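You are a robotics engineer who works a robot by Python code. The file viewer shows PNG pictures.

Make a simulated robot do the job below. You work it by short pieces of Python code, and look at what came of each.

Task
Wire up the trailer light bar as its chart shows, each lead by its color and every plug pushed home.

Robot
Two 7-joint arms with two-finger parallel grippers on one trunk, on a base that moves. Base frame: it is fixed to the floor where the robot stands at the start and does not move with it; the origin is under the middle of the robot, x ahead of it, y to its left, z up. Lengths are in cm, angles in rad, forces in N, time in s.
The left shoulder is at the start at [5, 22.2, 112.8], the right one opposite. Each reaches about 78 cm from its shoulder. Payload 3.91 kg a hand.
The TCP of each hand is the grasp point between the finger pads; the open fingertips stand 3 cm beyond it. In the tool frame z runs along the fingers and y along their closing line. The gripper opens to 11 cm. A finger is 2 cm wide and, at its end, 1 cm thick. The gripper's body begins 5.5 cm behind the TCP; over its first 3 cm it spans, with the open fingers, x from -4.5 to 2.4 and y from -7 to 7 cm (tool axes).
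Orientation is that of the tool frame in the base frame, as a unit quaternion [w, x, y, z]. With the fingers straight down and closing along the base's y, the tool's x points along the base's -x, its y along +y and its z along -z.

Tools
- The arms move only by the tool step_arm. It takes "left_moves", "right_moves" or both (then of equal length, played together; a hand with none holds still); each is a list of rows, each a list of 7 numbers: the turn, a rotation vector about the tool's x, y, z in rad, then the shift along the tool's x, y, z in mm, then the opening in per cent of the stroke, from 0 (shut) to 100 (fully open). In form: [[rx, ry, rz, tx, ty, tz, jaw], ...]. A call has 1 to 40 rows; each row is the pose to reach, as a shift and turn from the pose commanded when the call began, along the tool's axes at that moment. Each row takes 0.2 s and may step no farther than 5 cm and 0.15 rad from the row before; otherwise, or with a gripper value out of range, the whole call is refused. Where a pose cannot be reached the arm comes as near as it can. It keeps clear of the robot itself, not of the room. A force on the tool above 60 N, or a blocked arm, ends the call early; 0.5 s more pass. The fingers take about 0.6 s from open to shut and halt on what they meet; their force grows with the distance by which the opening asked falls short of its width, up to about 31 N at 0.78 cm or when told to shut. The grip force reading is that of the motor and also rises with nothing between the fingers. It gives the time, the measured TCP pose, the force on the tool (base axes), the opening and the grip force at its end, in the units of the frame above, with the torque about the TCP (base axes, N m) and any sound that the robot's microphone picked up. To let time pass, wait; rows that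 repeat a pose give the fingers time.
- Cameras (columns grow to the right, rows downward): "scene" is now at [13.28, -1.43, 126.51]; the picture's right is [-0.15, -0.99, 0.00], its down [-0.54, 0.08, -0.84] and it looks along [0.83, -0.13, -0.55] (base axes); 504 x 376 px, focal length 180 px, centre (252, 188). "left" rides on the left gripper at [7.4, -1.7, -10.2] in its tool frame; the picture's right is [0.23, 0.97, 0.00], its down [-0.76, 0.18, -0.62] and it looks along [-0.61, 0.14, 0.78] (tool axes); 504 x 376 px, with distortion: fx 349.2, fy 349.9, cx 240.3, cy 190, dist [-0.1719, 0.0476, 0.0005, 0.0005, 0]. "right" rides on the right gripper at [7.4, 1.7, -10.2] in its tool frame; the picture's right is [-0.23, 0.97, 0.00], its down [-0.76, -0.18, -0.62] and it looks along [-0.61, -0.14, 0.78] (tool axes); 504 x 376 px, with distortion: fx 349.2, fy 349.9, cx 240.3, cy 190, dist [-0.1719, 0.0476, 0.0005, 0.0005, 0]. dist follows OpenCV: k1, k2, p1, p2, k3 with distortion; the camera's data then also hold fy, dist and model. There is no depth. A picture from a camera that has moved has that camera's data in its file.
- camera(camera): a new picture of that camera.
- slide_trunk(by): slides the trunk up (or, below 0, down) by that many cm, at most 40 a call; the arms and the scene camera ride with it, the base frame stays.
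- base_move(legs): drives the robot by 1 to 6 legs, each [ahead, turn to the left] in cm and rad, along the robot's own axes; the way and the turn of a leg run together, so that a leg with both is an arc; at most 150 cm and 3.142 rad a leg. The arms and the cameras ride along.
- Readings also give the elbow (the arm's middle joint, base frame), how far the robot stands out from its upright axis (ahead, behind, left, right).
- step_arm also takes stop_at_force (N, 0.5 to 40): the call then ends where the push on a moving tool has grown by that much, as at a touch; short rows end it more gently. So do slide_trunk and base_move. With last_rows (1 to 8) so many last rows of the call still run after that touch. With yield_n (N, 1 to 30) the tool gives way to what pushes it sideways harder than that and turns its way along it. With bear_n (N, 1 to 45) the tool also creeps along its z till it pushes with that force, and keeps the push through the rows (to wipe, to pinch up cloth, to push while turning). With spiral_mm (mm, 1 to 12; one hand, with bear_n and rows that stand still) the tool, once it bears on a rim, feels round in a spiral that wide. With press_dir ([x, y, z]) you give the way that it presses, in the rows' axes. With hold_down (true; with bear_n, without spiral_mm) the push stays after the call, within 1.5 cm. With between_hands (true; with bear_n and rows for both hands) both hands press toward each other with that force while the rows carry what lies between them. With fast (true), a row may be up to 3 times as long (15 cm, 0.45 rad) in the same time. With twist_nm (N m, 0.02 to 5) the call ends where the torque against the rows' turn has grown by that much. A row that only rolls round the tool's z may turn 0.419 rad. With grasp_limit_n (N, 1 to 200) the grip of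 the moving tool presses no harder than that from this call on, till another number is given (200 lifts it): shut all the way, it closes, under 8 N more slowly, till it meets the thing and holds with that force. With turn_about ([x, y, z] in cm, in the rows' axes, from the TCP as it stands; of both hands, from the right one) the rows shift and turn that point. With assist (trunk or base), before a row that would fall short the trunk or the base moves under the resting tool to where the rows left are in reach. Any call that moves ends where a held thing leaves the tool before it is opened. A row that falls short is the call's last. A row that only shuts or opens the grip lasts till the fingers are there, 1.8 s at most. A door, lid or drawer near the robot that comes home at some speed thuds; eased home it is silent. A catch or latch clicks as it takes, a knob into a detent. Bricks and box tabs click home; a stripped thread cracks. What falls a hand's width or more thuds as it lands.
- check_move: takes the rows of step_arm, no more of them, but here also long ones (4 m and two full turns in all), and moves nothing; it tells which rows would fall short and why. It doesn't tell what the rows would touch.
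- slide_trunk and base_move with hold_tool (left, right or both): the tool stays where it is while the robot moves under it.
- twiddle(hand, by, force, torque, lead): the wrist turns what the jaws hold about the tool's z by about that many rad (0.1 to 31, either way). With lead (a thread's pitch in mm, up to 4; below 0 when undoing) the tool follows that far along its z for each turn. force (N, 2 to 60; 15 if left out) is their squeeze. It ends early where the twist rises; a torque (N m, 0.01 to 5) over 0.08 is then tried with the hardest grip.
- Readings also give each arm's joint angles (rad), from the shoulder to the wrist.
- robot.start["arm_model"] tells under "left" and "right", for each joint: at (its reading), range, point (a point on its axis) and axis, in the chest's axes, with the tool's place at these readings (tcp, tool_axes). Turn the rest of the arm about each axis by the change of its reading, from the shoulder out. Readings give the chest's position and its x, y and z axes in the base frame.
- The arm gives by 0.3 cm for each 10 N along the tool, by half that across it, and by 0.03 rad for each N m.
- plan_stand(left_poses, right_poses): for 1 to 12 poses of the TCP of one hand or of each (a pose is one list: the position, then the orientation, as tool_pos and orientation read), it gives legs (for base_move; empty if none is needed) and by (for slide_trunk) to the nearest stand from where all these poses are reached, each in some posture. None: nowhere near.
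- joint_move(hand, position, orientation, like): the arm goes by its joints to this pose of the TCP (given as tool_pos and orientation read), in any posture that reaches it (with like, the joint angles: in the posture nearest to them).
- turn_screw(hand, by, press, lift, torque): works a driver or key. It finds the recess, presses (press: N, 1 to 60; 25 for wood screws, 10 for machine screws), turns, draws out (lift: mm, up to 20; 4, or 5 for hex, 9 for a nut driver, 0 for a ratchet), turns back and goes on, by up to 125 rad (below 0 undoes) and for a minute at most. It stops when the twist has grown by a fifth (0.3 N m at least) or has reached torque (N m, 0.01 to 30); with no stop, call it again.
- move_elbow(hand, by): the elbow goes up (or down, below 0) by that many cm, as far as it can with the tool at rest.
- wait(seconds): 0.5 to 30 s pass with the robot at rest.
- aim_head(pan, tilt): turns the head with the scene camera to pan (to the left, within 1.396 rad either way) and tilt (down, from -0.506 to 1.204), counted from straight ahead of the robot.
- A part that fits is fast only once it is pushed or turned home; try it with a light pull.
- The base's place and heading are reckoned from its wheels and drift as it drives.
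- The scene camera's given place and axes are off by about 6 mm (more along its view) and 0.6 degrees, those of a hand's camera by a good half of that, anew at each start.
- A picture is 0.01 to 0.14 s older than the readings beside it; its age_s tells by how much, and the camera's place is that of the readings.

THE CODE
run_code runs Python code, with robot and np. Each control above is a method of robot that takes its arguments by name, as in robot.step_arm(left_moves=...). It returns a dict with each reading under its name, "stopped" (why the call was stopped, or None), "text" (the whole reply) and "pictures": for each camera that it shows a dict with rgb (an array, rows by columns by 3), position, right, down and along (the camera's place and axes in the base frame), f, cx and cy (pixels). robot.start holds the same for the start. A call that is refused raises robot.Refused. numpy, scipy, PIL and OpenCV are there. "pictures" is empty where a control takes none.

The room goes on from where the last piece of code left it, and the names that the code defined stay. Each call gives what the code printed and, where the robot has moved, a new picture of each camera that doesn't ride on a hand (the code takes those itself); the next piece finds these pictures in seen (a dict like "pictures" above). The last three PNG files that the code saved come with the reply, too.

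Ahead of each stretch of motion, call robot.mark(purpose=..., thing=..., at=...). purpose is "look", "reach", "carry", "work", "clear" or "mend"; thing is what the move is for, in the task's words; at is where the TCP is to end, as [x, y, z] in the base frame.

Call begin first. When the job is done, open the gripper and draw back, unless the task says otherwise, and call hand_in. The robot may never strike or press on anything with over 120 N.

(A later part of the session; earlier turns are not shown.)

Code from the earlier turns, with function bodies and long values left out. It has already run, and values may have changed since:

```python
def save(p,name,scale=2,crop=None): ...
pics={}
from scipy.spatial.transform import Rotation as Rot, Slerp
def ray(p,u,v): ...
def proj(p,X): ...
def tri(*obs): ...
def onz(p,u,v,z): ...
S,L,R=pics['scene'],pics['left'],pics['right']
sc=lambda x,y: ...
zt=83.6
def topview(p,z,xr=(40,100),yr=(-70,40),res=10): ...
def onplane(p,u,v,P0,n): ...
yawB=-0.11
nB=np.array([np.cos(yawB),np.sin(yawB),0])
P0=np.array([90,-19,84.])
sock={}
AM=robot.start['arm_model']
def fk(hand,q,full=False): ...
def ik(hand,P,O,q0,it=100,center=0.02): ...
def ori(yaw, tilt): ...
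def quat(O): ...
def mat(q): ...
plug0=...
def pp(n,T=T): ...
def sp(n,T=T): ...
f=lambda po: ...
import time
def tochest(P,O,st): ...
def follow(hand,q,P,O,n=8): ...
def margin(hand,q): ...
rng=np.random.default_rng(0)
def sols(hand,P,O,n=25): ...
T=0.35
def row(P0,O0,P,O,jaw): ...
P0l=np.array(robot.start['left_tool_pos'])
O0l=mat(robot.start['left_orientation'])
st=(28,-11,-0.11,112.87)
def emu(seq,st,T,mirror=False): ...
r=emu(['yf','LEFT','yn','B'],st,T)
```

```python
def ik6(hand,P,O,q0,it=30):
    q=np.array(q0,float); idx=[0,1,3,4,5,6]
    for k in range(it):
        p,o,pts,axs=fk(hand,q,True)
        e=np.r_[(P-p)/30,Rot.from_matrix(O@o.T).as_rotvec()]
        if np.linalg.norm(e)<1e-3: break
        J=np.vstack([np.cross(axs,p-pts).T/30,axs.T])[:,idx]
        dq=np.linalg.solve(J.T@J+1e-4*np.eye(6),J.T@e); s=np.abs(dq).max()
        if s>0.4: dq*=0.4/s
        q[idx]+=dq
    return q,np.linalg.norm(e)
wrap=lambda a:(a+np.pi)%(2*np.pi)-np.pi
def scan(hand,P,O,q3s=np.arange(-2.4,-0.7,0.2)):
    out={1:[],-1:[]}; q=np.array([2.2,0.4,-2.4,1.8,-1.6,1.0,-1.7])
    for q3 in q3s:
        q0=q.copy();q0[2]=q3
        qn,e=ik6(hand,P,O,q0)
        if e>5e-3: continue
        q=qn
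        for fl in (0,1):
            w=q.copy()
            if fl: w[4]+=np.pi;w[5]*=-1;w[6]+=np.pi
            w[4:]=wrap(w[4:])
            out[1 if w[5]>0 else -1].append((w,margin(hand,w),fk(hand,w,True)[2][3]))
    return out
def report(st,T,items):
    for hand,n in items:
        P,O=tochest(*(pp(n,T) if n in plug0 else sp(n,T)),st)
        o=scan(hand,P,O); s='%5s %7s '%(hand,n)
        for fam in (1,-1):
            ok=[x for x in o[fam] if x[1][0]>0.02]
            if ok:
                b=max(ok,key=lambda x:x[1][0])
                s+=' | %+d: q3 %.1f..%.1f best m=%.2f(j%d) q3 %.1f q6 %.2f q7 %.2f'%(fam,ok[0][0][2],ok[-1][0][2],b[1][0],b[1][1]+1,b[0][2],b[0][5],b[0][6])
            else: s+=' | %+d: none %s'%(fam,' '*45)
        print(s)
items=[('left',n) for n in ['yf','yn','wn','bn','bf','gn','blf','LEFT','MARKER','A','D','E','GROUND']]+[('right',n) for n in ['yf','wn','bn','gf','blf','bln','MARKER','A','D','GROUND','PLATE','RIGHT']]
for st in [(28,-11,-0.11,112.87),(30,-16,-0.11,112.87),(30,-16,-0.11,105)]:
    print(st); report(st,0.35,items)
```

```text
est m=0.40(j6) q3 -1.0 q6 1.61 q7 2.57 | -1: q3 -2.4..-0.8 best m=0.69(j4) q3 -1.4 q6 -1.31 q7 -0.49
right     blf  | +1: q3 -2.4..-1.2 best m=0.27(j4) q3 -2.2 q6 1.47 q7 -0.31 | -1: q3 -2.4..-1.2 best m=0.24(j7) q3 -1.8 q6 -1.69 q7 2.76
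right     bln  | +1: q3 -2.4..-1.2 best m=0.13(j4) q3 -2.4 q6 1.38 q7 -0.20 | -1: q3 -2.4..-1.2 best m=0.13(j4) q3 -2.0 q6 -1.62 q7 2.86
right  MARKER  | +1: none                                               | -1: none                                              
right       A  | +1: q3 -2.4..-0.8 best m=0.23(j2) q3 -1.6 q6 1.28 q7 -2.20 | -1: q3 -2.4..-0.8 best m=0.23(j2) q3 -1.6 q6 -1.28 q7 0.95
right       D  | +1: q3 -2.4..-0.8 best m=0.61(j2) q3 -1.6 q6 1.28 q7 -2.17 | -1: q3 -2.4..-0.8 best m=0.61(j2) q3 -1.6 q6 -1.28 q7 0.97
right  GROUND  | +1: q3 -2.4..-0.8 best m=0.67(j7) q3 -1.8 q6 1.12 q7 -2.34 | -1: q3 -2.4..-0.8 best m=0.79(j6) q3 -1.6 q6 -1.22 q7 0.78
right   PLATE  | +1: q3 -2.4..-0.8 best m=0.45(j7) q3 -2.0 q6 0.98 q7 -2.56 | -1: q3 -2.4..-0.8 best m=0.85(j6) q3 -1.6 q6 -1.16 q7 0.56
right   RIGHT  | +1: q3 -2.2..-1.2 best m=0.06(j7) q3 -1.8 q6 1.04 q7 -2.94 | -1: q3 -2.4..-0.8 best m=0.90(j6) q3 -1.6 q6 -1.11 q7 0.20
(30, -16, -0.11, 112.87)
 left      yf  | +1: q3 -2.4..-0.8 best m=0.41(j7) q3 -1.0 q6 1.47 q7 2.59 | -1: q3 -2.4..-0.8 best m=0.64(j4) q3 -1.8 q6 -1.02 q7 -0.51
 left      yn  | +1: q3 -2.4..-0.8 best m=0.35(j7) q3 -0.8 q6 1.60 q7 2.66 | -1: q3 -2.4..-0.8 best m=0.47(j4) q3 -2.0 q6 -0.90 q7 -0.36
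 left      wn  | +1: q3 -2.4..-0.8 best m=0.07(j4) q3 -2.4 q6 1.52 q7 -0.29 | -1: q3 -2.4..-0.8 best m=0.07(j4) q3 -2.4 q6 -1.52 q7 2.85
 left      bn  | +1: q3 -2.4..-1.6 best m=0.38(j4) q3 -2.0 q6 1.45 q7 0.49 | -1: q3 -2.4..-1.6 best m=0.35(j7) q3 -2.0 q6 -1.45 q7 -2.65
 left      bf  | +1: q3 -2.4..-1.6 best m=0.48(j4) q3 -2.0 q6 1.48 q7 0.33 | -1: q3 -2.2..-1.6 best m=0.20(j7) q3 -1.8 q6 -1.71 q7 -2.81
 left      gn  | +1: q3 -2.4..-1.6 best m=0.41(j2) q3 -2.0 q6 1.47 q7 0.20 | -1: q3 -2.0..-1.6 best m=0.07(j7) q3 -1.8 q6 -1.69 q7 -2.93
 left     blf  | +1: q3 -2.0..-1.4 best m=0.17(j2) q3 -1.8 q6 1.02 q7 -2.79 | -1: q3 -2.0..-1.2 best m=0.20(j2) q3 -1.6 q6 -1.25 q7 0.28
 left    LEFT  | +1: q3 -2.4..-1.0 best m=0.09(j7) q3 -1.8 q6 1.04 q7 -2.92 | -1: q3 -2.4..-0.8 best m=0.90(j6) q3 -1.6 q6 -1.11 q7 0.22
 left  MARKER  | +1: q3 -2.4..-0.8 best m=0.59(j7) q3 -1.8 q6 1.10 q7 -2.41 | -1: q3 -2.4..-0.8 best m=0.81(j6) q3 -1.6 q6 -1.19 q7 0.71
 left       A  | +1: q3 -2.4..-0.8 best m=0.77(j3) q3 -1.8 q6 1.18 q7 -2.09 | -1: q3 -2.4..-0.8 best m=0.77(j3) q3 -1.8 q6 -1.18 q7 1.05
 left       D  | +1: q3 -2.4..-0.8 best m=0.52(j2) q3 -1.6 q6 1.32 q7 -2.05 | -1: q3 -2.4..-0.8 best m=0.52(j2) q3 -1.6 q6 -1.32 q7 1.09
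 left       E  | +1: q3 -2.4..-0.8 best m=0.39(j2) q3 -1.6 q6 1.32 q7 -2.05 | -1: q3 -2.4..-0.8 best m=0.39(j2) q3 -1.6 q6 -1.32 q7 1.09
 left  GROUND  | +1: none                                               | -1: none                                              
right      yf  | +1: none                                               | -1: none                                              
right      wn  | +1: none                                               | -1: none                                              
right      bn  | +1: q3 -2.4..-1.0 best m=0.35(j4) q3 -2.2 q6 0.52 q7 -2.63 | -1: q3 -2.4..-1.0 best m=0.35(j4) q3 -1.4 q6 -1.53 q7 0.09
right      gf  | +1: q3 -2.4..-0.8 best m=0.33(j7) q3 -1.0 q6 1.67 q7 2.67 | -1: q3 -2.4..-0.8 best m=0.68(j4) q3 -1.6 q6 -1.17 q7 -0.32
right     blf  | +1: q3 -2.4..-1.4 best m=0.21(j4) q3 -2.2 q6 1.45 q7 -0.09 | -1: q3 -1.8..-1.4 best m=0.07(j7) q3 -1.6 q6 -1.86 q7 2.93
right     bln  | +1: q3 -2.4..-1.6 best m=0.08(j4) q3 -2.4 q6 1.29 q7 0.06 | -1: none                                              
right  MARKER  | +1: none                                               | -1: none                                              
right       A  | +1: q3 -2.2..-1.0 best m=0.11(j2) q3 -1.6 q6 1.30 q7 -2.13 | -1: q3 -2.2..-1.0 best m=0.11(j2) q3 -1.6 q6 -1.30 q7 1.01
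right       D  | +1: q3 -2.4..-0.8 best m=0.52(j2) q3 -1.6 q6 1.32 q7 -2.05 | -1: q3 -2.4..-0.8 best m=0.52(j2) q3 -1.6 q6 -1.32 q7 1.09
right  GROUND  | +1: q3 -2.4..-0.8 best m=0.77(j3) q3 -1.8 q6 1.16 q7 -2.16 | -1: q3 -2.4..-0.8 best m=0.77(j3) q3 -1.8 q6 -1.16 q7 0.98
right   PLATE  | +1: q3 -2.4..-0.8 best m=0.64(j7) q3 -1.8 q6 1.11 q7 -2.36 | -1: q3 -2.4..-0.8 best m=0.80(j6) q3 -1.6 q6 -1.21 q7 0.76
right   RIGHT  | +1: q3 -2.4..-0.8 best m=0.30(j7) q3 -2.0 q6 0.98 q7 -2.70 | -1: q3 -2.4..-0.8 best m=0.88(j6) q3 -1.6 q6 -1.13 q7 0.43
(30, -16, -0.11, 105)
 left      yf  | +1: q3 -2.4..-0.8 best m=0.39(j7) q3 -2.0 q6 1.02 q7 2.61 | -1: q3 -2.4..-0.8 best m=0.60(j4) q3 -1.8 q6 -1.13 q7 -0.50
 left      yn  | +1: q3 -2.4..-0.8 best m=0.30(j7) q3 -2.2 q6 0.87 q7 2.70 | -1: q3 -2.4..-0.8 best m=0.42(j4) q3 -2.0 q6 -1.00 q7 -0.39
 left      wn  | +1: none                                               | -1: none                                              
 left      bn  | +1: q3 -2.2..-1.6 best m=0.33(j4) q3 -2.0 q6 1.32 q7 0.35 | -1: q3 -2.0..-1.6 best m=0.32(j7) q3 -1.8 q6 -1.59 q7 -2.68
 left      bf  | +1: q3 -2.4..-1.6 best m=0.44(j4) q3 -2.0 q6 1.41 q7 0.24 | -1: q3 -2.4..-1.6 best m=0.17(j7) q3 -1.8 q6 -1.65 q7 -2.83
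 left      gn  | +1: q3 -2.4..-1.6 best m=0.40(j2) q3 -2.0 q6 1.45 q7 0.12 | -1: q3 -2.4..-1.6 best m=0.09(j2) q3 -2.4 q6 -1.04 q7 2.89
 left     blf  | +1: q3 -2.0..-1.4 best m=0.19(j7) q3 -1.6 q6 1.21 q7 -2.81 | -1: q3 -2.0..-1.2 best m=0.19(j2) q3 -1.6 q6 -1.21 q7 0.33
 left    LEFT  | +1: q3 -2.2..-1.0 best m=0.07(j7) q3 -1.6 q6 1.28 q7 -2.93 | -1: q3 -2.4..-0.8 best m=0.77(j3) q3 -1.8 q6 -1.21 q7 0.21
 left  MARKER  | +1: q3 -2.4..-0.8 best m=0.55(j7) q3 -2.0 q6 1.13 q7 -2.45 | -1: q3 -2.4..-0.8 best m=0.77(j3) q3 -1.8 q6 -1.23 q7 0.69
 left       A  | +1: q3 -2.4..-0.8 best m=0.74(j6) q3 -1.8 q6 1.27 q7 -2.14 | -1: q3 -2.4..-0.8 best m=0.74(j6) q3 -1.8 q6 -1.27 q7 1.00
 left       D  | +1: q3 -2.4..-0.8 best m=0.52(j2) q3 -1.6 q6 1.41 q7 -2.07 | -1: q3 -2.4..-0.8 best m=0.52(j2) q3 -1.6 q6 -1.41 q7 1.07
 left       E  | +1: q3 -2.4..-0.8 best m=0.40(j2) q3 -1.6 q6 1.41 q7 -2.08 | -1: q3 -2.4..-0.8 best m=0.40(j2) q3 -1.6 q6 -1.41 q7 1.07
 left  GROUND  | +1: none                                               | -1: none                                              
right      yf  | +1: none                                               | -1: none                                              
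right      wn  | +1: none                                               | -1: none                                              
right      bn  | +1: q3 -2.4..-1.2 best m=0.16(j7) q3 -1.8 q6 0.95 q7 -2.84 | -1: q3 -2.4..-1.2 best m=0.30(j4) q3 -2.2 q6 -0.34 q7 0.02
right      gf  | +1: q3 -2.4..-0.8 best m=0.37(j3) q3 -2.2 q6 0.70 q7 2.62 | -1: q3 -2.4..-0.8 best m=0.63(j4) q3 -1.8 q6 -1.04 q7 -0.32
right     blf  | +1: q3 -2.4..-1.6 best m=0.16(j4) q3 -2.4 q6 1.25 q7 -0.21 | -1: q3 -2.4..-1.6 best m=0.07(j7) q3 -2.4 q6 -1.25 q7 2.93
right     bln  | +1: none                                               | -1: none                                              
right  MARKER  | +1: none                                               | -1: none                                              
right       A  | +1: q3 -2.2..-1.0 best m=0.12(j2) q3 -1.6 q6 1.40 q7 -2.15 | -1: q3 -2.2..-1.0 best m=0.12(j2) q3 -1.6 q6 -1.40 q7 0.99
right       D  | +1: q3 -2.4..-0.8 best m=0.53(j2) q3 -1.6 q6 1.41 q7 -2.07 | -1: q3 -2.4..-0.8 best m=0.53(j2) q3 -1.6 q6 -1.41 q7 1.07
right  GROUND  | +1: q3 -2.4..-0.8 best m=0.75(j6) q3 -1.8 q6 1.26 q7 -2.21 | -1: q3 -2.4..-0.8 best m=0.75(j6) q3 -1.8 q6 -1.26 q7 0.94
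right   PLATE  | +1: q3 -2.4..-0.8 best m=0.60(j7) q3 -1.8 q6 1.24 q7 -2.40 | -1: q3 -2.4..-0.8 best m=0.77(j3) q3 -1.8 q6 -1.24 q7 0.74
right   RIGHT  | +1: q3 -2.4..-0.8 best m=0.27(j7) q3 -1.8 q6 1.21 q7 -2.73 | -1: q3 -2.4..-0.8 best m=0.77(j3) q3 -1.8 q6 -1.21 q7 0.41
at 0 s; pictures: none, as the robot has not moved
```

```python
its=[('left',n) for n in ['wf','LEFT','E']]+[('right',n) for n in ['bln','A','RIGHT']]
t0=time.time()
res=[]
for x in (24,27):
  for y in (-9,-13):
    for h in (-0.1,-0.2):
      for z in (112.87,120):
        st=(x,y,h,z); ms=[]
        for hand,n in its:
            P,O=tochest(*(pp(n,0.35) if n in plug0 else sp(n,0.35)),st)
            o=scan(hand,P,O,np.arange(-2.4,-1.3,0.2))[-1]
            if o:
                b=max(o,key=lambda v:v[1][0]); ms.append('%s %.2f(j%d) q4=%.1f q7=%.2f'%(n,b[1][0],b[1][1]+1,b[0][3],b[0][6]))
            else: ms.append(n+' none')
        print(st,' | '.join(ms))
print(time.time()-t0)
```

```text
(24, -9, -0.1, 112.87) wf 0.23(j6) q4=2.1 q7=2.76 | LEFT 0.82(j4) q4=0.9 q7=0.20 | E none | bln 0.27(j4) q4=2.2 q7=2.72 | A none | RIGHT 0.64(j4) q4=0.7 q7=-0.04
(24, -9, -0.1, 120) wf 0.25(j7) q4=1.9 q7=2.75 | LEFT 0.70(j4) q4=0.7 q7=0.15 | E none | bln 0.36(j7) q4=2.1 q7=2.65 | A none | RIGHT 0.48(j4) q4=0.5 q7=-0.16
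(24, -9, -0.2, 112.87) wf 0.19(j7) q4=2.1 q7=2.81 | LEFT 0.89(j6) q4=1.0 q7=0.27 | E none | bln 0.34(j6) q4=2.2 q7=2.65 | A none | RIGHT 0.27(j4) q4=0.3 q7=-0.26
(24, -9, -0.2, 120) wf 0.25(j7) q4=2.0 q7=2.75 | LEFT 0.90(j4) q4=0.9 q7=0.24 | E none | bln 0.35(j7) q4=2.0 q7=2.65 | A none | RIGHT none
(24, -13, -0.1, 112.87) wf 0.31(j7) q4=2.1 q7=2.70 | LEFT 0.75(j4) q4=0.8 q7=0.07 | E none | bln 0.20(j6) q4=2.2 q7=2.78 | A none | RIGHT 0.83(j4) q4=0.9 q7=0.15
(24, -13, -0.1, 120) wf 0.34(j7) q4=2.0 q7=2.66 | LEFT 0.62(j4) q4=0.7 q7=0.00 | E none | bln 0.25(j7) q4=2.1 q7=2.75 | A none | RIGHT 0.72(j4) q4=0.8 q7=0.09
(24, -13, -0.2, 112.87) wf 0.29(j6) q4=2.2 q7=2.70 | LEFT 0.90(j6) q4=1.0 q7=0.15 | E 0.24(j2) q4=0.5 q7=0.82 | bln 0.23(j7) q4=2.2 q7=2.77 | A none | RIGHT 0.61(j4) q4=0.6 q7=0.04
(24, -13, -0.2, 120) wf 0.33(j7) q4=2.1 q7=2.67 | LEFT 0.82(j4) q4=0.9 q7=0.11 | E 0.07(j2) q4=0.1 q7=0.66 | bln 0.28(j6) q4=2.0 q7=2.69 | A none | RIGHT 0.43(j4) q4=0.5 q7=-0.08
(27, -9, -0.1, 112.87) wf 0.16(j7) q4=2.2 q7=2.85 | LEFT 0.88(j6) q4=1.1 q7=0.33 | E none | bln 0.16(j4) q4=2.4 q7=2.80 | A 0.28(j2) q4=0.7 q7=0.91 | RIGHT 0.90(j6) q4=0.9 q7=0.09
(27, -9, -0.1, 120) wf 0.21(j6) q4=2.1 q7=2.76 | LEFT 0.97(j3) q4=1.0 q7=0.30 | E none | bln 0.28(j4) q4=2.2 q7=2.64 | A 0.22(j2) q4=0.6 q7=0.87 | RIGHT 0.81(j4) q4=0.8 q7=0.05
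(27, -9, -0.2, 112.87) wf 0.14(j6) q4=2.3 q7=2.86 | LEFT 0.88(j6) q4=1.2 q7=0.38 | E 0.15(j2) q4=0.5 q7=0.90 | bln 0.25(j4) q4=2.3 q7=2.74 | A 0.02(j2) q4=0.4 q7=0.71 | RIGHT 0.73(j4) q4=0.8 q7=0.01
(27, -9, -0.2, 120) wf 0.18(j7) q4=2.1 q7=2.83 | LEFT 0.97(j3) q4=1.2 q7=0.37 | E -0.04(j2) q4=0.1 q7=0.73 | bln 0.32(j6) q4=2.2 q7=2.64 | A none | RIGHT 0.59(j4) q4=0.6 q7=-0.07
(27, -13, -0.1, 112.87) wf 0.25(j6) q4=2.2 q7=2.73 | LEFT 0.89(j6) q4=1.0 q7=0.21 | E 0.14(j2) q4=0.6 q7=0.86 | bln 0.16(j7) q4=2.4 q7=2.84 | A 0.11(j2) q4=0.5 q7=0.86 | RIGHT 0.89(j6) q4=1.1 q7=0.25
(27, -13, -0.1, 120) wf 0.29(j6) q4=2.1 q7=2.68 | LEFT 0.91(j4) q4=0.9 q7=0.18 | E 0.02(j2) q4=0.3 q7=0.76 | bln 0.20(j7) q4=2.2 q7=2.81 | A -0.04(j2) q4=0.2 q7=0.71 | RIGHT 0.97(j3) q4=1.0 q7=0.22
(27, -13, -0.2, 112.87) wf 0.23(j7) q4=2.3 q7=2.77 | LEFT 0.90(j6) q4=1.2 q7=0.26 | E 0.36(j2) q4=0.8 q7=1.01 | bln 0.17(j6) q4=2.3 q7=2.79 | A none | RIGHT 0.89(j6) q4=0.9 q7=0.18
(27, -13, -0.2, 120) wf 0.26(j7) q4=2.2 q7=2.74 | LEFT 0.99(j6) q4=1.1 q7=0.23 | E 0.31(j2) q4=0.7 q7=0.98 | bln 0.25(j6) q4=2.2 q7=2.74 | A none | RIGHT 0.79(j4) q4=0.8 q7=0.14
1.6270010471343994
at 0 s; pictures: none, as the robot has not moved
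```

```python
from scipy.optimize import fsolve, least_squares
def arcs(legs,s=(0,-0.13,0)):
    x,y,h=s
    for d,a in legs:
        x+=d/a*(np.sin(h+a)-np.sin(h)); y+=-d/a*(np.cos(h+a)-np.cos(h)); h+=a
    return x,y,h
sol=fsolve(lambda v:np.array(arcs([(v[0],v[1]),(v[0],-0.12-v[1])])[:2])-[29,-12],[16,-0.7])
legs=[[float(sol[0]),float(sol[1])],[float(sol[0]),float(-0.12-sol[1])]];print(legs)
robot.mark(purpose='reach',thing='yellow lead',at=[63,-14,119.6])
r=robot.base_move(legs=legs); print(r['text'])
r=robot.aim_head(pan=-0.02,tilt=0.72); last=r
for c in ['scene','left','right']:
    pics[c]=robot.camera(camera=c)['pictures'][c]
S2,L2,R2=pics['scene'],pics['left'],pics['right']
save(S2,'s.png',3);save(L2,'l.png',2.5);save(R2,'r.png',2.5)
```

```text
[[15.962371462910616, -0.7168148140460939], [15.962371462910616, 0.5968148140460939]]
clock: 4.3
left_tool_pos: [63.37, -14.23, 119.76]
left_orientation: [0.001, 0.061, 0.998, 0.0]
left_wrist_force: [-0.6, 0.4, -1.0]
left_wrist_torque: [0.0, -0.01, -0.02]
left_grip_width: 11.01
left_finger_force: 0.0
left_joint angles: [1.997, 0.237, -1.187, 1.585, -1.105, 2.011, -1.606]
left_elbow: [63.72, 11.82, 125.39]
right_tool_pos: [60.55, -46.31, 119.0]
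right_orientation: [-0.001, 0.059, 0.998, 0.002]
right_wrist_force: [-0.4, -1.6, 0.5]
right_wrist_torque: [0.01, 0.01, 0.0]
right_grip_width: 10.99
right_finger_force: 0.1
right_joint angles: [-0.318, 2.194, 0.819, 1.766, -0.888, 1.808, -2.508]
right_elbow: [35.87, -58.72, 130.36]
trunk travel left (down, up): [-37.0, 11.2]
robot x, y, heading: [29.16, -11.91, -0.127]
stands out: [40.0, 29.3, 33.9, 52.9]
chest position: [29.21, -11.91, 112.88]
chest axes: [[0.9926, -0.1218, 0.0002], [0.1218, 0.9926, 0.0], [-0.0002, 0.0, 1.0]]
head pan, tilt: [-0.154, 0.579]
at 5 s; pictures: scene, s.png, l.png, r.png
```

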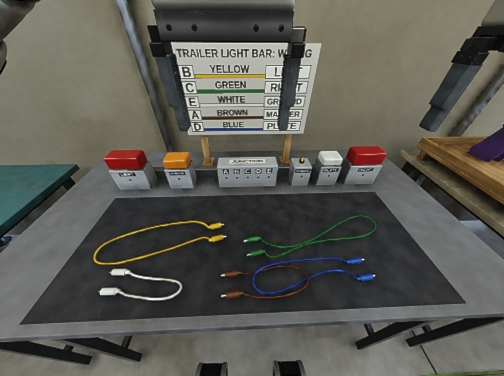

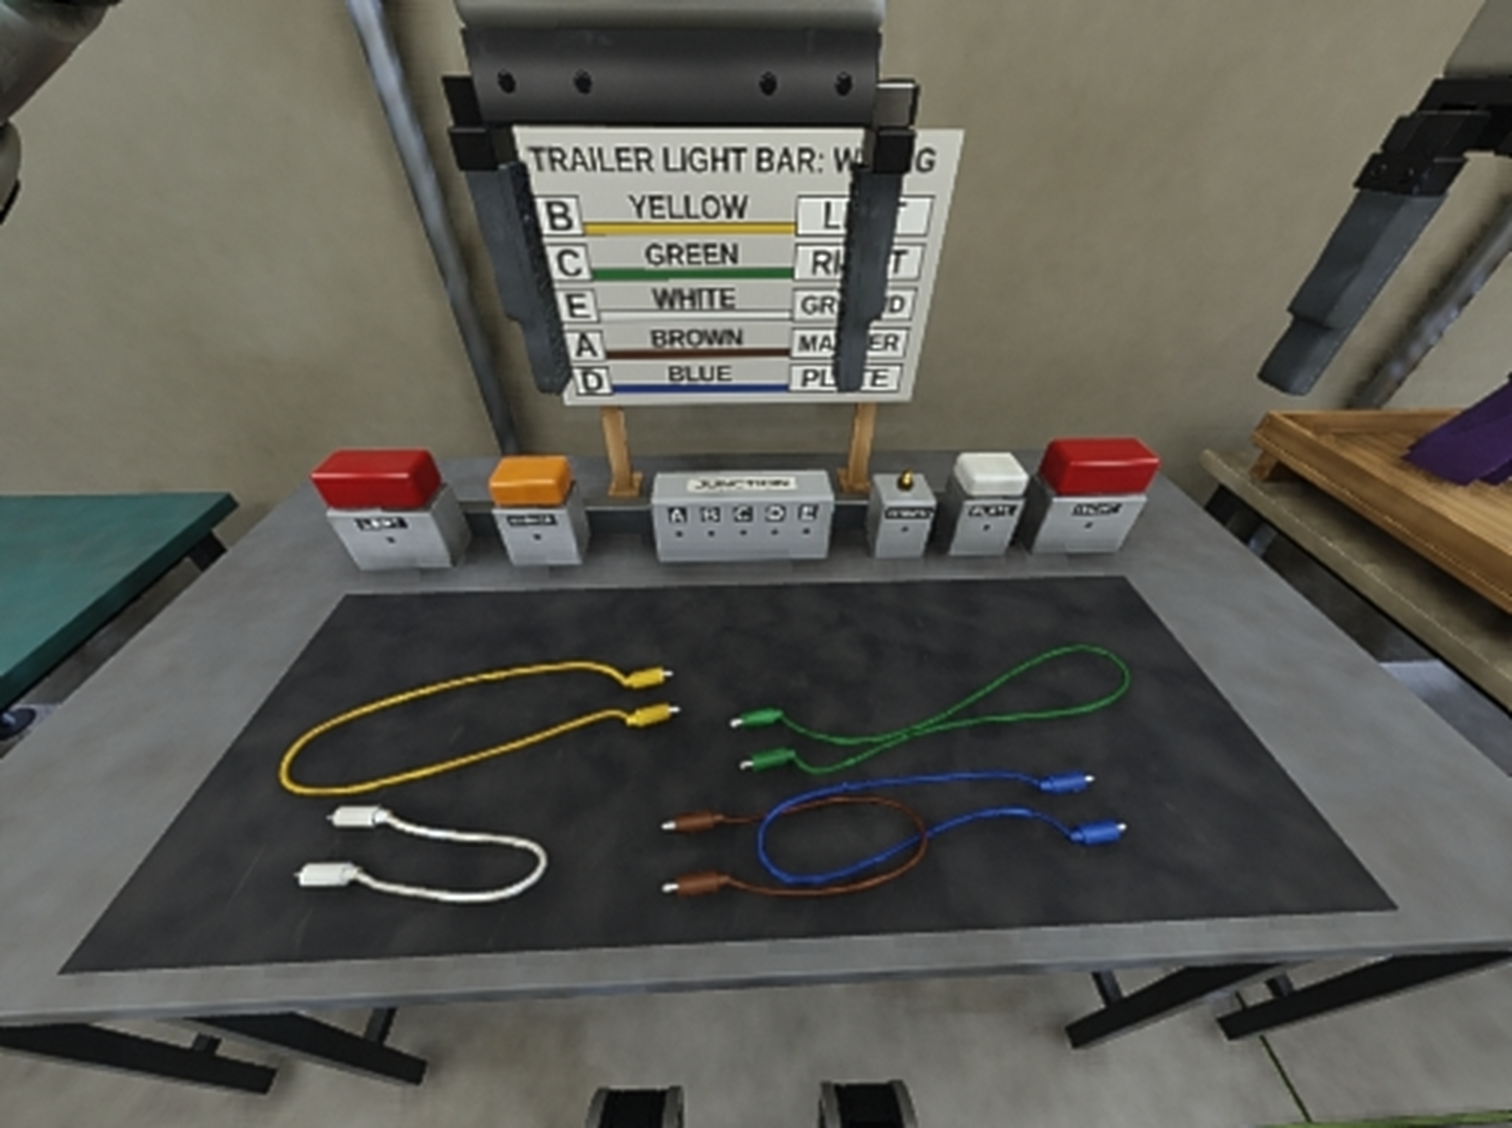

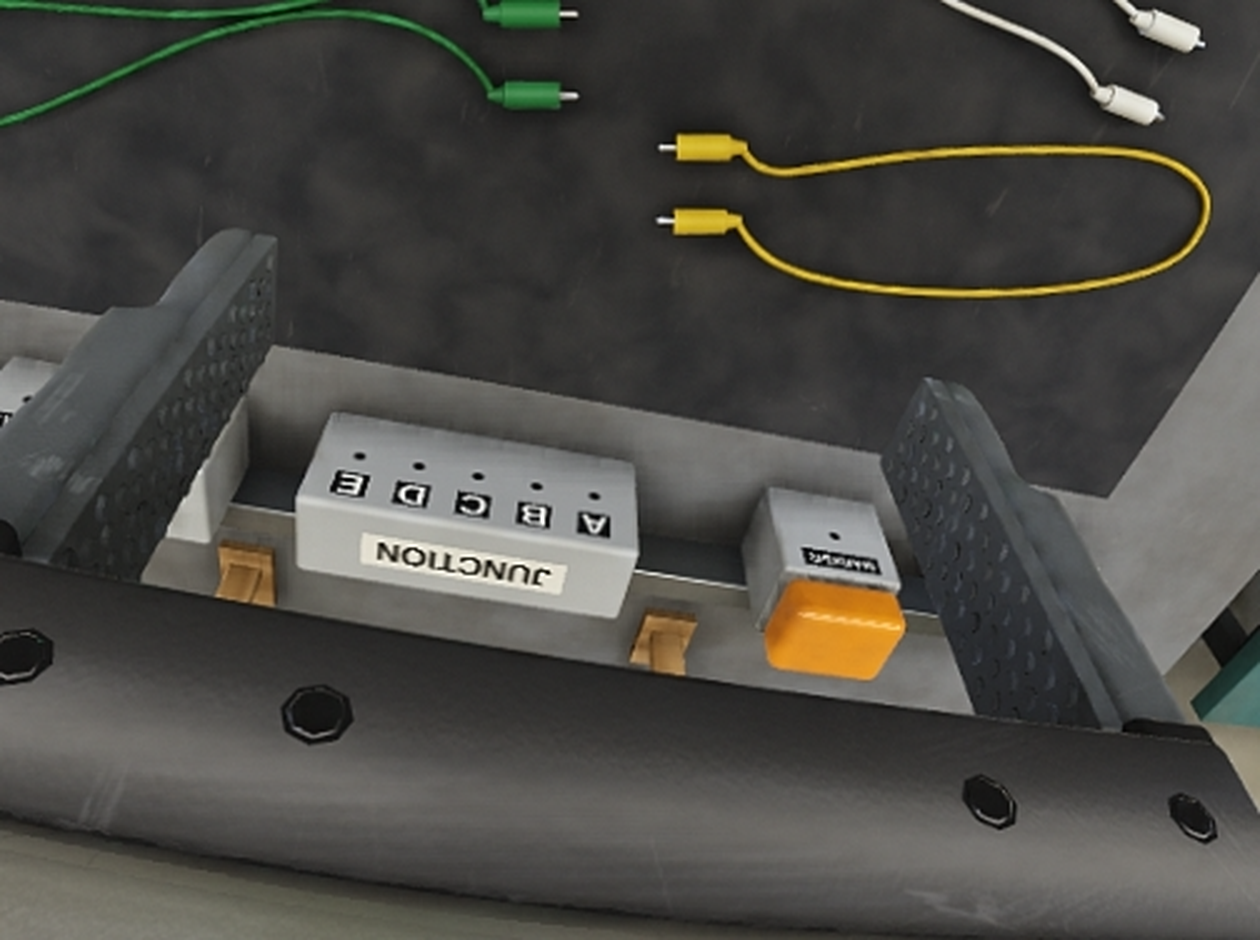

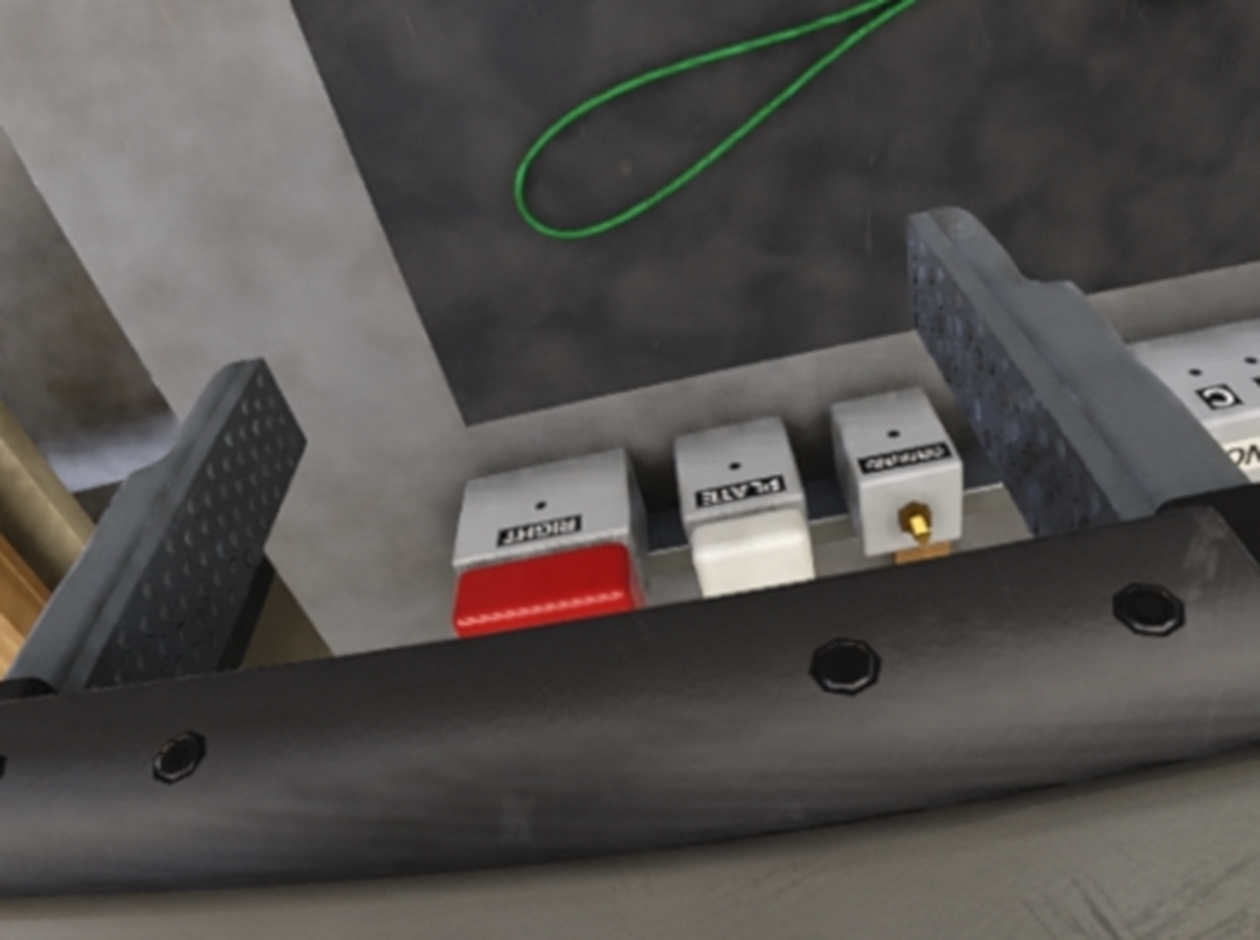

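```python
def gray(p): return p['rgb'].astype(float).mean(2)
def darkc(p,u,v,r=3):
    g=gray(p)
    for _ in range(3):
        u0,v0=int(round(u)),int(round(v)); w=g[v0-r:v0+r+1,u0-r:u0+r+1]
        yy,xx=np.mgrid[v0-r:v0+r+1,u0-r:u0+r+1]; m=(xx-u)**2+(yy-v)**2<=r*r+0.5
        bg=np.percentile(w[m],70); d=np.clip(bg-w-0.2*(bg-w[m].min()),0,None)*m
        u,v=(d*xx).sum()/d.sum(),(d*yy).sum()/d.sum()
    return u,v
def px(p,x,y,s,ox=0,oy=0): return (p,ox+(x+.5)/s-.5,oy+(y+.5)/s-.5)
def dk(p,x,y,s,r=3):
    _,u,v=px(p,x,y,s); return (p,)+darkc(p,u,v,r)
obs={n:[] for n in sock}
for n,(x,y) in dict(LEFT=(390,540),MARKER=(536,537),A=(678,534),B=(711,533),C=(743,532),D=(774,532),E=(806,531),GROUND=(904,529),PLATE=(986,527),RIGHT=(1088,525)).items(): obs[n].append(dk(S2,x,y,3,2))
for n,(x,y) in dict(MARKER=(834,536),A=(594,496),B=(536,486),C=(478,476),D=(418,466),E=(359,456)).items(): obs[n].append(dk(L2,x,y,2.5))
for n,(x,y) in dict(RIGHT=(541,505),PLATE=(734,466),GROUND=(893,434),C=(1195,372)).items(): obs[n].append(dk(R2,x,y,2.5))
for n in obs:
    if len(obs[n])>1: print(n,tri(*obs[n]))
print('C hands',tri(*obs['C'][1:]))
print('yf',tri(px(S2,650,677,3),px(L2,700,222,2.5)), tri(px(L,274,445,2),px(L2,700,222,2.5)))
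print('yn',tri(px(S2,653,714,3),px(L2,704,148,2.5)))
print('gf',tri(px(S2,759,718,3),px(L2,532,96,2.5)))
for z in (84.0,84.4):
  for n,pt in dict(tip=(657,220),front=(675,221),rear=(727,222),boot=(741,221),e1=(700,209),e2=(700,235)).items(): print(z,n,onz(*px(L2,*pt,2.5),z))
save(L2,'l.png',12,(180,20,310,110))
save(S2,'s.png',9,(210,230,380,310))
```

```text
MARKER (array([92.15,  3.99, 88.27]), [0.029785762828303128, 0.029785762828300526])
A (array([ 90.62, -11.78,  88.12]), [0.12748807851388155, 0.12748807851388463])
B (array([ 90.25, -15.37,  88.09]), [0.1688815844598924, 0.16888158445988669])
C (array([ 89.32, -18.97,  88.35]), [0.2691462395551241, 0.2888104991842519, 0.4103380092736036])
D (array([ 89.27, -22.53,  88.31]), [0.24988851692558378, 0.24988851692557737])
E (array([ 88.79, -26.08,  88.43]), [0.2799379900365603, 0.2799379900365578])
GROUND (array([ 88.06, -37.33,  87.6 ]), [0.36391493987365736, 0.3639149398736731])
PLATE (array([ 87.42, -47.03,  87.27]), [0.39529768812325655, 0.3952976881232689])
RIGHT (array([ 86.61, -59.52,  86.87]), [0.44561352725656084, 0.4456135272565514])
C hands (array([ 89.18, -19.11,  88.39]), [0.32508821269218213, 0.3250882126921512])
yf (array([73.22, -8.14, 85.49]), [0.11367749063984882, 0.1136774906398518]) (array([73.3 , -8.14, 84.99]), [0.21639217141947137, 0.21639217141947634])
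yn (array([69.18, -8.54, 85.6 ]), [0.019607357910661545, 0.01960735791066351])
gf (array([ 67.49, -17.41,  85.66]), [0.00041743165514005766, 0.0004174316551368392])
84.0 tip [ 73.98 -10.17  84.  ]
84.0 front [73.92 -9.18 84.  ]
84.0 rear [73.63 -6.3  84.  ]
84.0 boot [73.48 -5.54 84.  ]
84.0 e1 [73.07 -7.92 84.  ]
84.0 e2 [74.58 -7.66 84.  ]
84.4 tip [ 73.82 -10.22  84.4 ]
84.4 front [73.76 -9.23 84.4 ]
84.4 rear [73.48 -6.38 84.4 ]
84.4 boot [73.32 -5.62 84.4 ]
84.4 e1 [72.92 -7.98 84.4 ]
84.4 e2 [74.41 -7.73 84.4 ]
at 5 s; pictures: l.png, s.png
```

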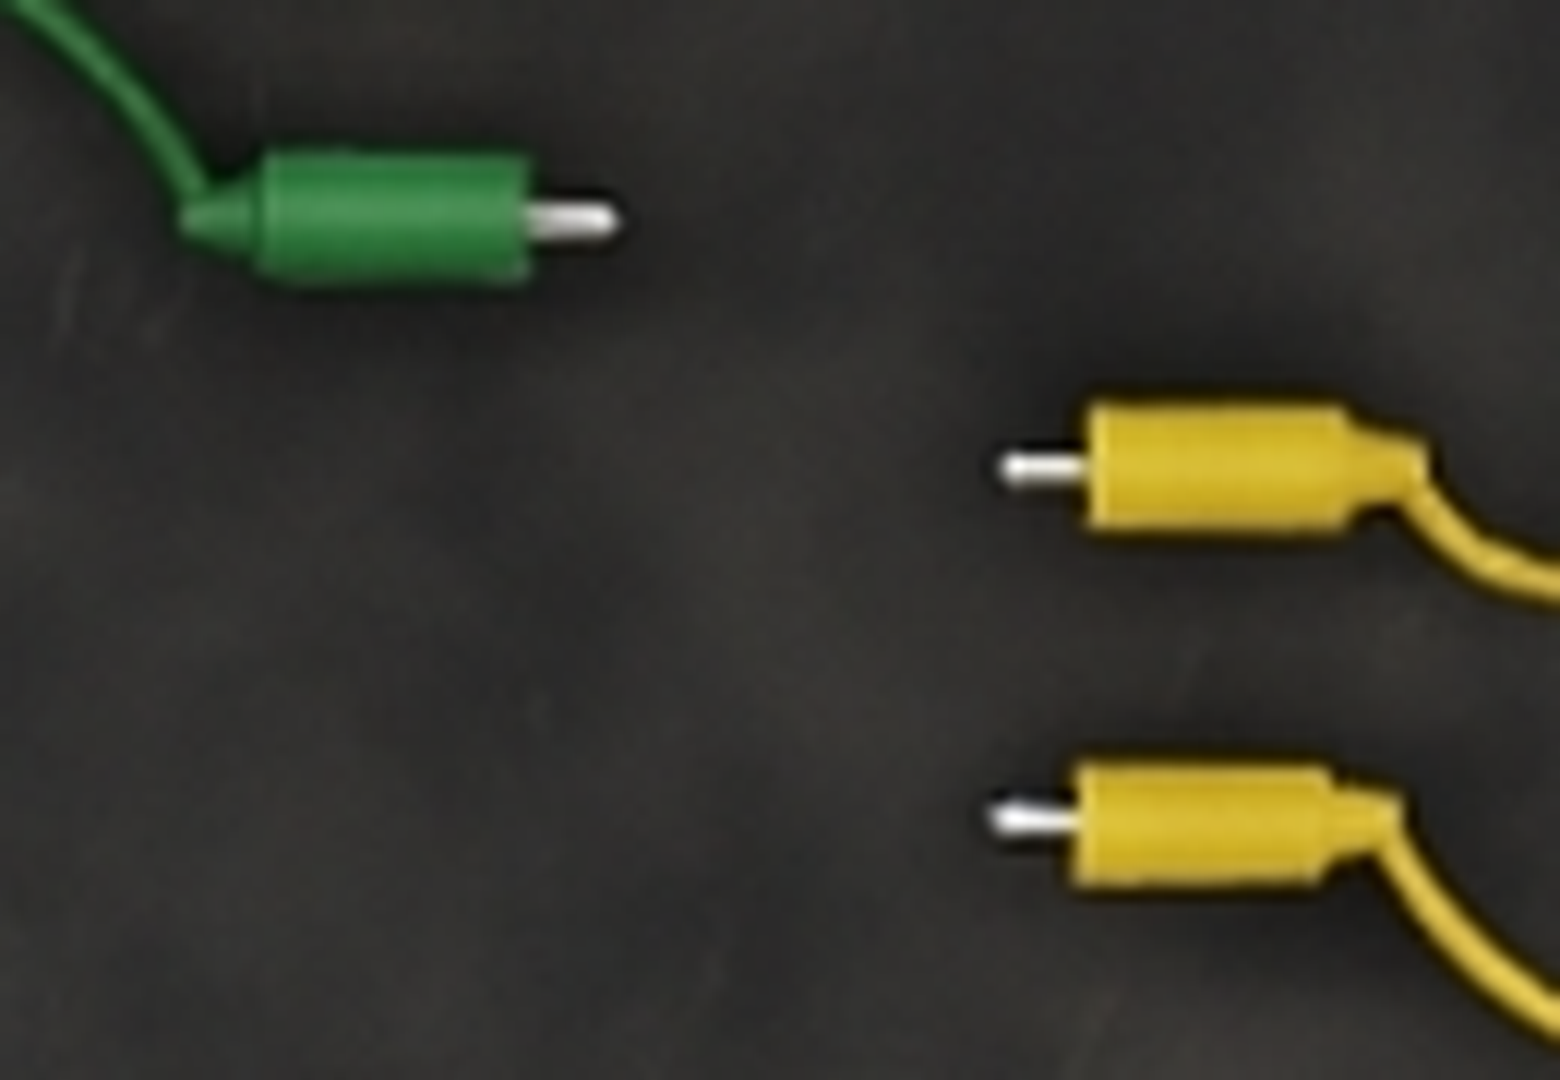

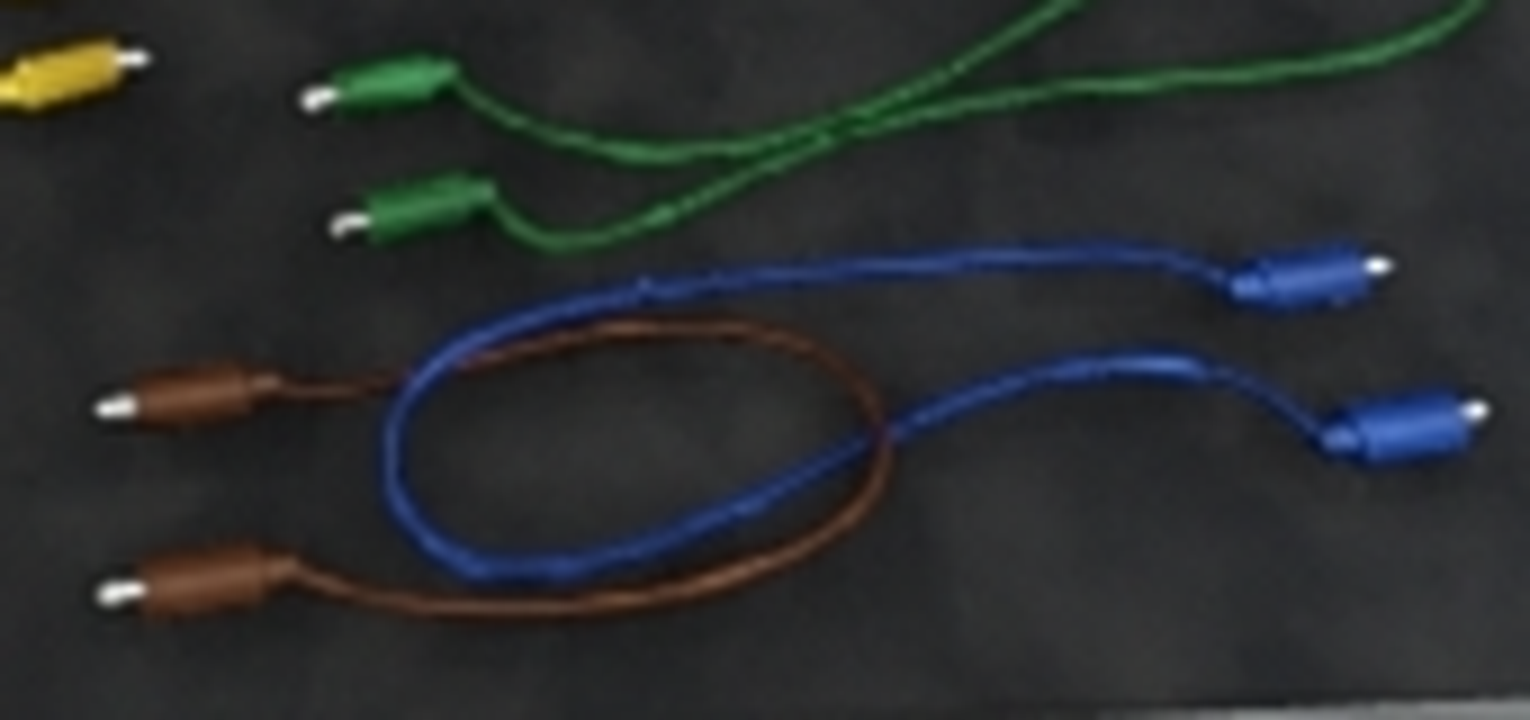

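```python
from scipy.interpolate import PchipInterpolator
T=0.3
state={'r':last}
def upd(r,show=None):
    if 'left_tool_pos' in r or 'right_tool_pos' in r:
        state['r']={**state['r'],**r}
    if show: rep(show,r)
    return r
def rep(h,r):
    s=state['r']; O=mat(s[h+'_orientation'])
    yaw=np.arctan2(O[1,1],O[0,1])-np.pi/2
    print(h,'t',s['clock'],'pos',s[h+'_tool_pos'],'yaw %.3f tilt %.3f roll %.3f'%(wrap(yaw),np.arcsin(-O[2,0]),O[2,1]),'F',s[h+'_wrist_force'],'grip',s[h+'_grip_width'],s[h+'_finger_force'],'q',s[h+'_joint angles'],'chest z',s['chest position'][2],'stopped:',r['stopped'])
    for k in r:
        if k not in robot.start: print('   ',k,r[k])
def cur(h): return np.array(state['r'][h+'_tool_pos']),mat(state['r'][h+'_orientation'])
def stand():
    s=state['r']; a=s['chest axes'][0]; c=s['chest position']; return (c[0],c[1],np.arctan2(a[1],a[0]),c[2])
jawc={'left':100,'right':100}
def mkrows(h,wps,jaw=None,v=3.5,w=0.12,jawspan=(0,0.8),n=None):
    P0,O0=cur(h); Ps=[P0]+[np.array(p,float) for p,o in wps]; Os=[O0]
    for p,o in wps: Os.append(Os[-1] if o is None else o)
    X=np.array([np.r_[Rot.from_matrix(O0.T@o).as_rotvec(),p] for p,o in zip(Ps,Os)])
    d=[max(np.linalg.norm(X[i+1,3:]-X[i,3:])/v,np.linalg.norm(X[i+1,:3]-X[i,:3])/w,1e-3) for i in range(len(X)-1)]
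    s=np.r_[0,np.cumsum(d)]; f=PchipInterpolator(s,X)
    N=n or max(2,int(np.ceil(s[-1]+min(2.5,s[-1]))))
    j0=jawc[h]; j1=j0 if jaw is None else jaw
    while True:
        k=np.arange(N)+0.5; sp_=np.minimum(1,np.minimum(k,N-k)/2.5); u=np.cumsum(sp_)/sp_.sum()
        Y=f(u*s[-1]); D=np.diff(np.vstack([X[0],Y]),axis=0)
        if np.linalg.norm(D[:,:3],axis=1).max()<0.148 and np.linalg.norm(D[:,3:],axis=1).max()<4.9: break
        N+=1
    js=j0+(j1-j0)*np.clip((u-jawspan[0])/(jawspan[1]-jawspan[0]),0,1)
    return [[float(a) for a in np.r_[y[:3],10*O0.T@(y[3:]-P0),j]] for y,j in zip(Y,js)]
def chk(h,rows):
    c=robot.check_move(**{h+'_moves':rows}); return c
def go(h,wps,jaw=None,v=3.5,w=0.12,jawspan=(0,0.8),check=True,hold=0,**kw):
    rows=mkrows(h,wps,jaw,v,w,jawspan); rows+= [rows[-1]]*hold
    if check:
        c=chk(h,rows)
        if any('fall short' in k for k in c): raise RuntimeError(c['text'])
    r=robot.step_arm(**{h+'_moves':rows},**kw); jawc[h]=rows[-1][6]
    return upd(r,h)
def cam(c): return robot.camera(camera=c)['pictures'][c]
D=2.7
def gpose(c,yaw,up=0,back=0):
    O=ori(yaw,T); return np.array(c,float)-D*O[:,2]+[0,0,up]-back*np.array([np.cos(yaw),np.sin(yaw),0]),O
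def best(h,P,O,fam,show=True):
    o=scan(h,*tochest(P,O,stand()))[fam]
    if show:
        for x in o: print(x[0],'%.2f %d'%x[1],x[2])
    return max(o,key=lambda v:v[1][0])[0]
P,O=gpose([73.4,-7.9,84.8],-1.47,up=11,back=1)
q=best('left',P,O,-1)
robot.mark(purpose='reach',thing='yellow lead plug',at=[float(a) for a in gpose([73.4,-7.9,84.8],-1.47)[0]])
r=upd(robot.joint_move(hand='left',position=[float(a) for a in P],orientation=quat(O),like=[float(a) for a in q]),'left')
L3=cam('left'); save(L3,'l.png',2.5)
```

```text
[ 2.31  0.55 -2.4   1.9   2.26 -0.8  -0.49] 0.17 2 [25.28 36.54 16.53]
[ 2.17  0.65 -2.2   1.9   2.07 -0.94 -0.37] 0.37 2 [26.02 39.02 12.86]
[ 2.01  0.72 -2.    1.9   1.94 -1.06 -0.3 ] 0.57 2 [26.61 40.53  9.34]
[ 1.86  0.76 -1.8   1.9   1.83 -1.19 -0.26] 0.61 3 [27.07 41.37  5.98]
[ 1.69  0.78 -1.6   1.9   1.74 -1.3  -0.23] 0.61 3 [27.45 41.67  2.71]
[ 1.53  0.77 -1.4   1.9   1.66 -1.42 -0.22] 0.58 5 [27.74 41.51 -0.55]
[ 1.37  0.74 -1.2   1.9   1.57 -1.55 -0.21] 0.46 5 [27.97 40.84 -3.9 ]
[ 1.22  0.68 -1.    1.9   1.48 -1.68 -0.22] 0.32 5 [28.12 39.54 -7.41]
[ 1.07  0.58 -0.8   1.9   1.36 -1.84 -0.24] 0.17 5 [ 28.16  37.38 -11.1 ]
left t 10.0 pos [73.16, -6.16, 98.35] yaw -1.473 tilt 0.306 roll 0.001 F [0.1, -0.6, 0.1] grip 11.01 0.1 q [1.819, 0.771, -1.754, 1.906, 1.81, -1.211, -0.253] chest z 112.9 stopped: None
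at 10 s; pictures: scene, l.png
```

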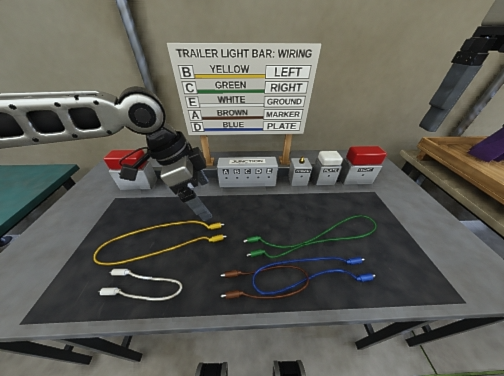

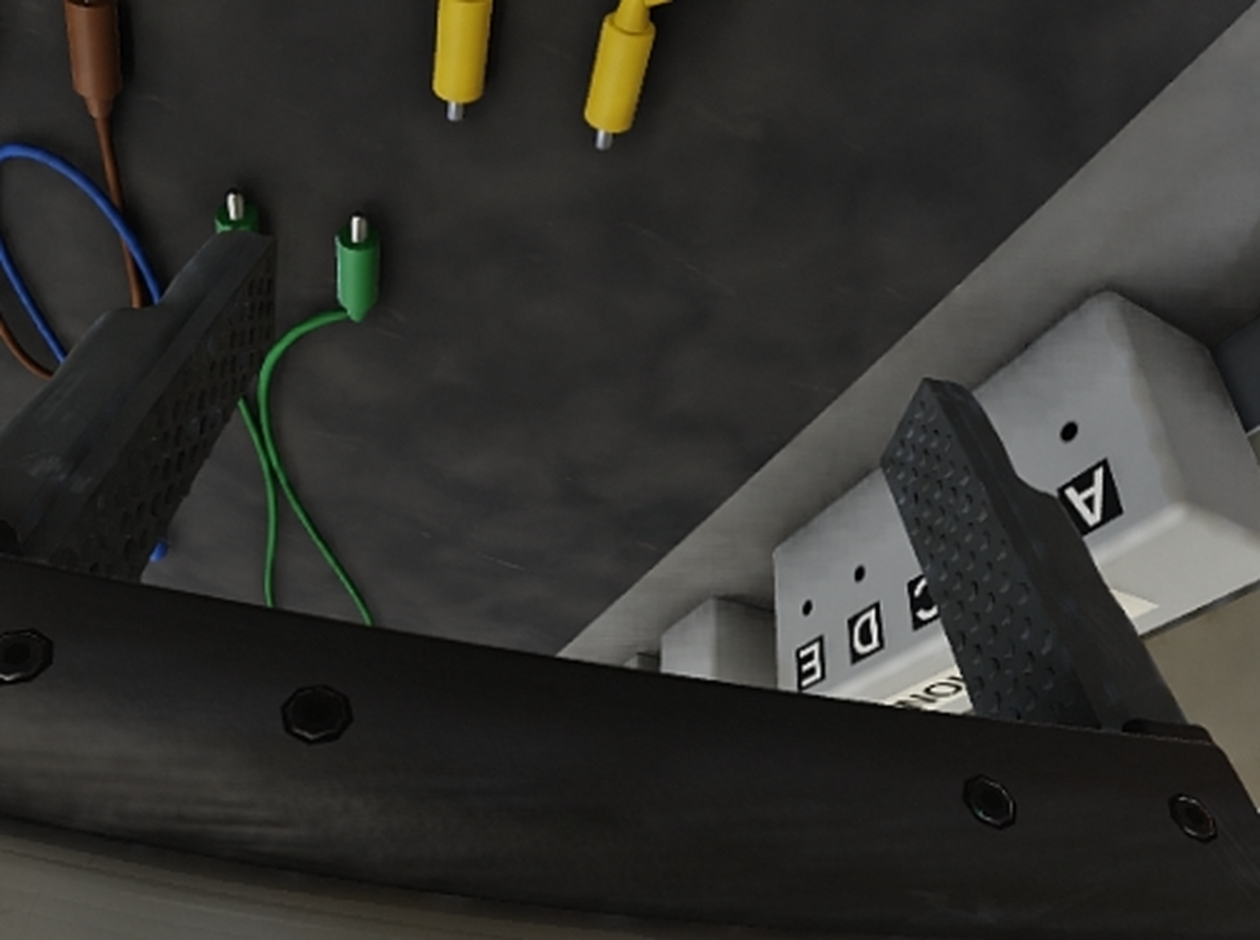

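```python
print('yf tip',tri(px(L2,658,220,2.5),px(L3,603,148,2.5)))
print('yf mid',tri(px(L2,701,222,2.5),px(L3,620,73,2.5)))
print('yn tip',tri(px(L2,660,147,2.5),px(L3,455,119,2.5)))
print('gf tip',tri(px(L2,578,95,2.5),px(L3,359,213,2.5)))
for n,(x,y) in dict(A=(1069,431),D=(859,574),E=(807,608)).items():
    o=dk(L3,x,y,2.5,6); obs[n].append(o); print(n,tri(obs[n][1],o))
for z in (84.5,85):
    print(onz(*px(L3,603,148,2.5),z),onz(*px(L3,609,117,2.5),z),onz(*px(L3,630,28,2.5),z))
```

```text
yf tip (array([ 73.6 , -10.25,  85.07]), [0.04592258671663443, 0.04592258671661486])
yf mid (array([73.35, -7.91, 85.11]), [0.023684719694833944, 0.023684719694832147])
yn tip (array([ 69.53, -10.71,  85.15]), [0.0062035023730504036, 0.006203502373018815])
gf tip (array([ 67.33, -15.13,  84.98]), [0.05929059864210054, 0.059290598642111496])
A (array([ 90.11, -11.95,  88.74]), [0.015116954483554377, 0.015116954483551145])
D (array([ 88.89, -22.69,  88.78]), [0.0030271400810274423, 0.0030271400810179846])
E (array([ 88.49, -26.27,  88.79]), [0.0041364196515089905, 0.00413641965150039])
[ 73.73 -10.66  84.5 ] [73.56 -9.63 84.5 ] [73.23 -6.93 84.5 ]
[ 73.65 -10.32  85.  ] [73.49 -9.31 85.  ] [73.17 -6.68 85.  ]
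at 10 s; pictures: none, as the robot has not moved
```

```python
c=np.array([73.33,-7.7,85.0]); yaw=-1.445
go('left',[gpose(c,yaw,up=1.6)],jaw=29)
L4=cam('left'); save(L4,'l.png',2.5)
S4=cam('scene'); save(S4,'s.png',10,(160,180,260,260))
```

```text
left t 11.8 pos [73.21, -6.86, 89.18] yaw -1.445 tilt 0.296 roll -0.002 F [0.2, -0.8, 0.2] grip 3.1 0.1 q [1.655, 0.724, -1.861, 1.887, 1.616, -1.038, -0.188] chest z 112.86 stopped: None
    left joints allow a turn about the tool's z of [2.793, -3.142]
at 12 s; pictures: scene, l.png, s.png
```

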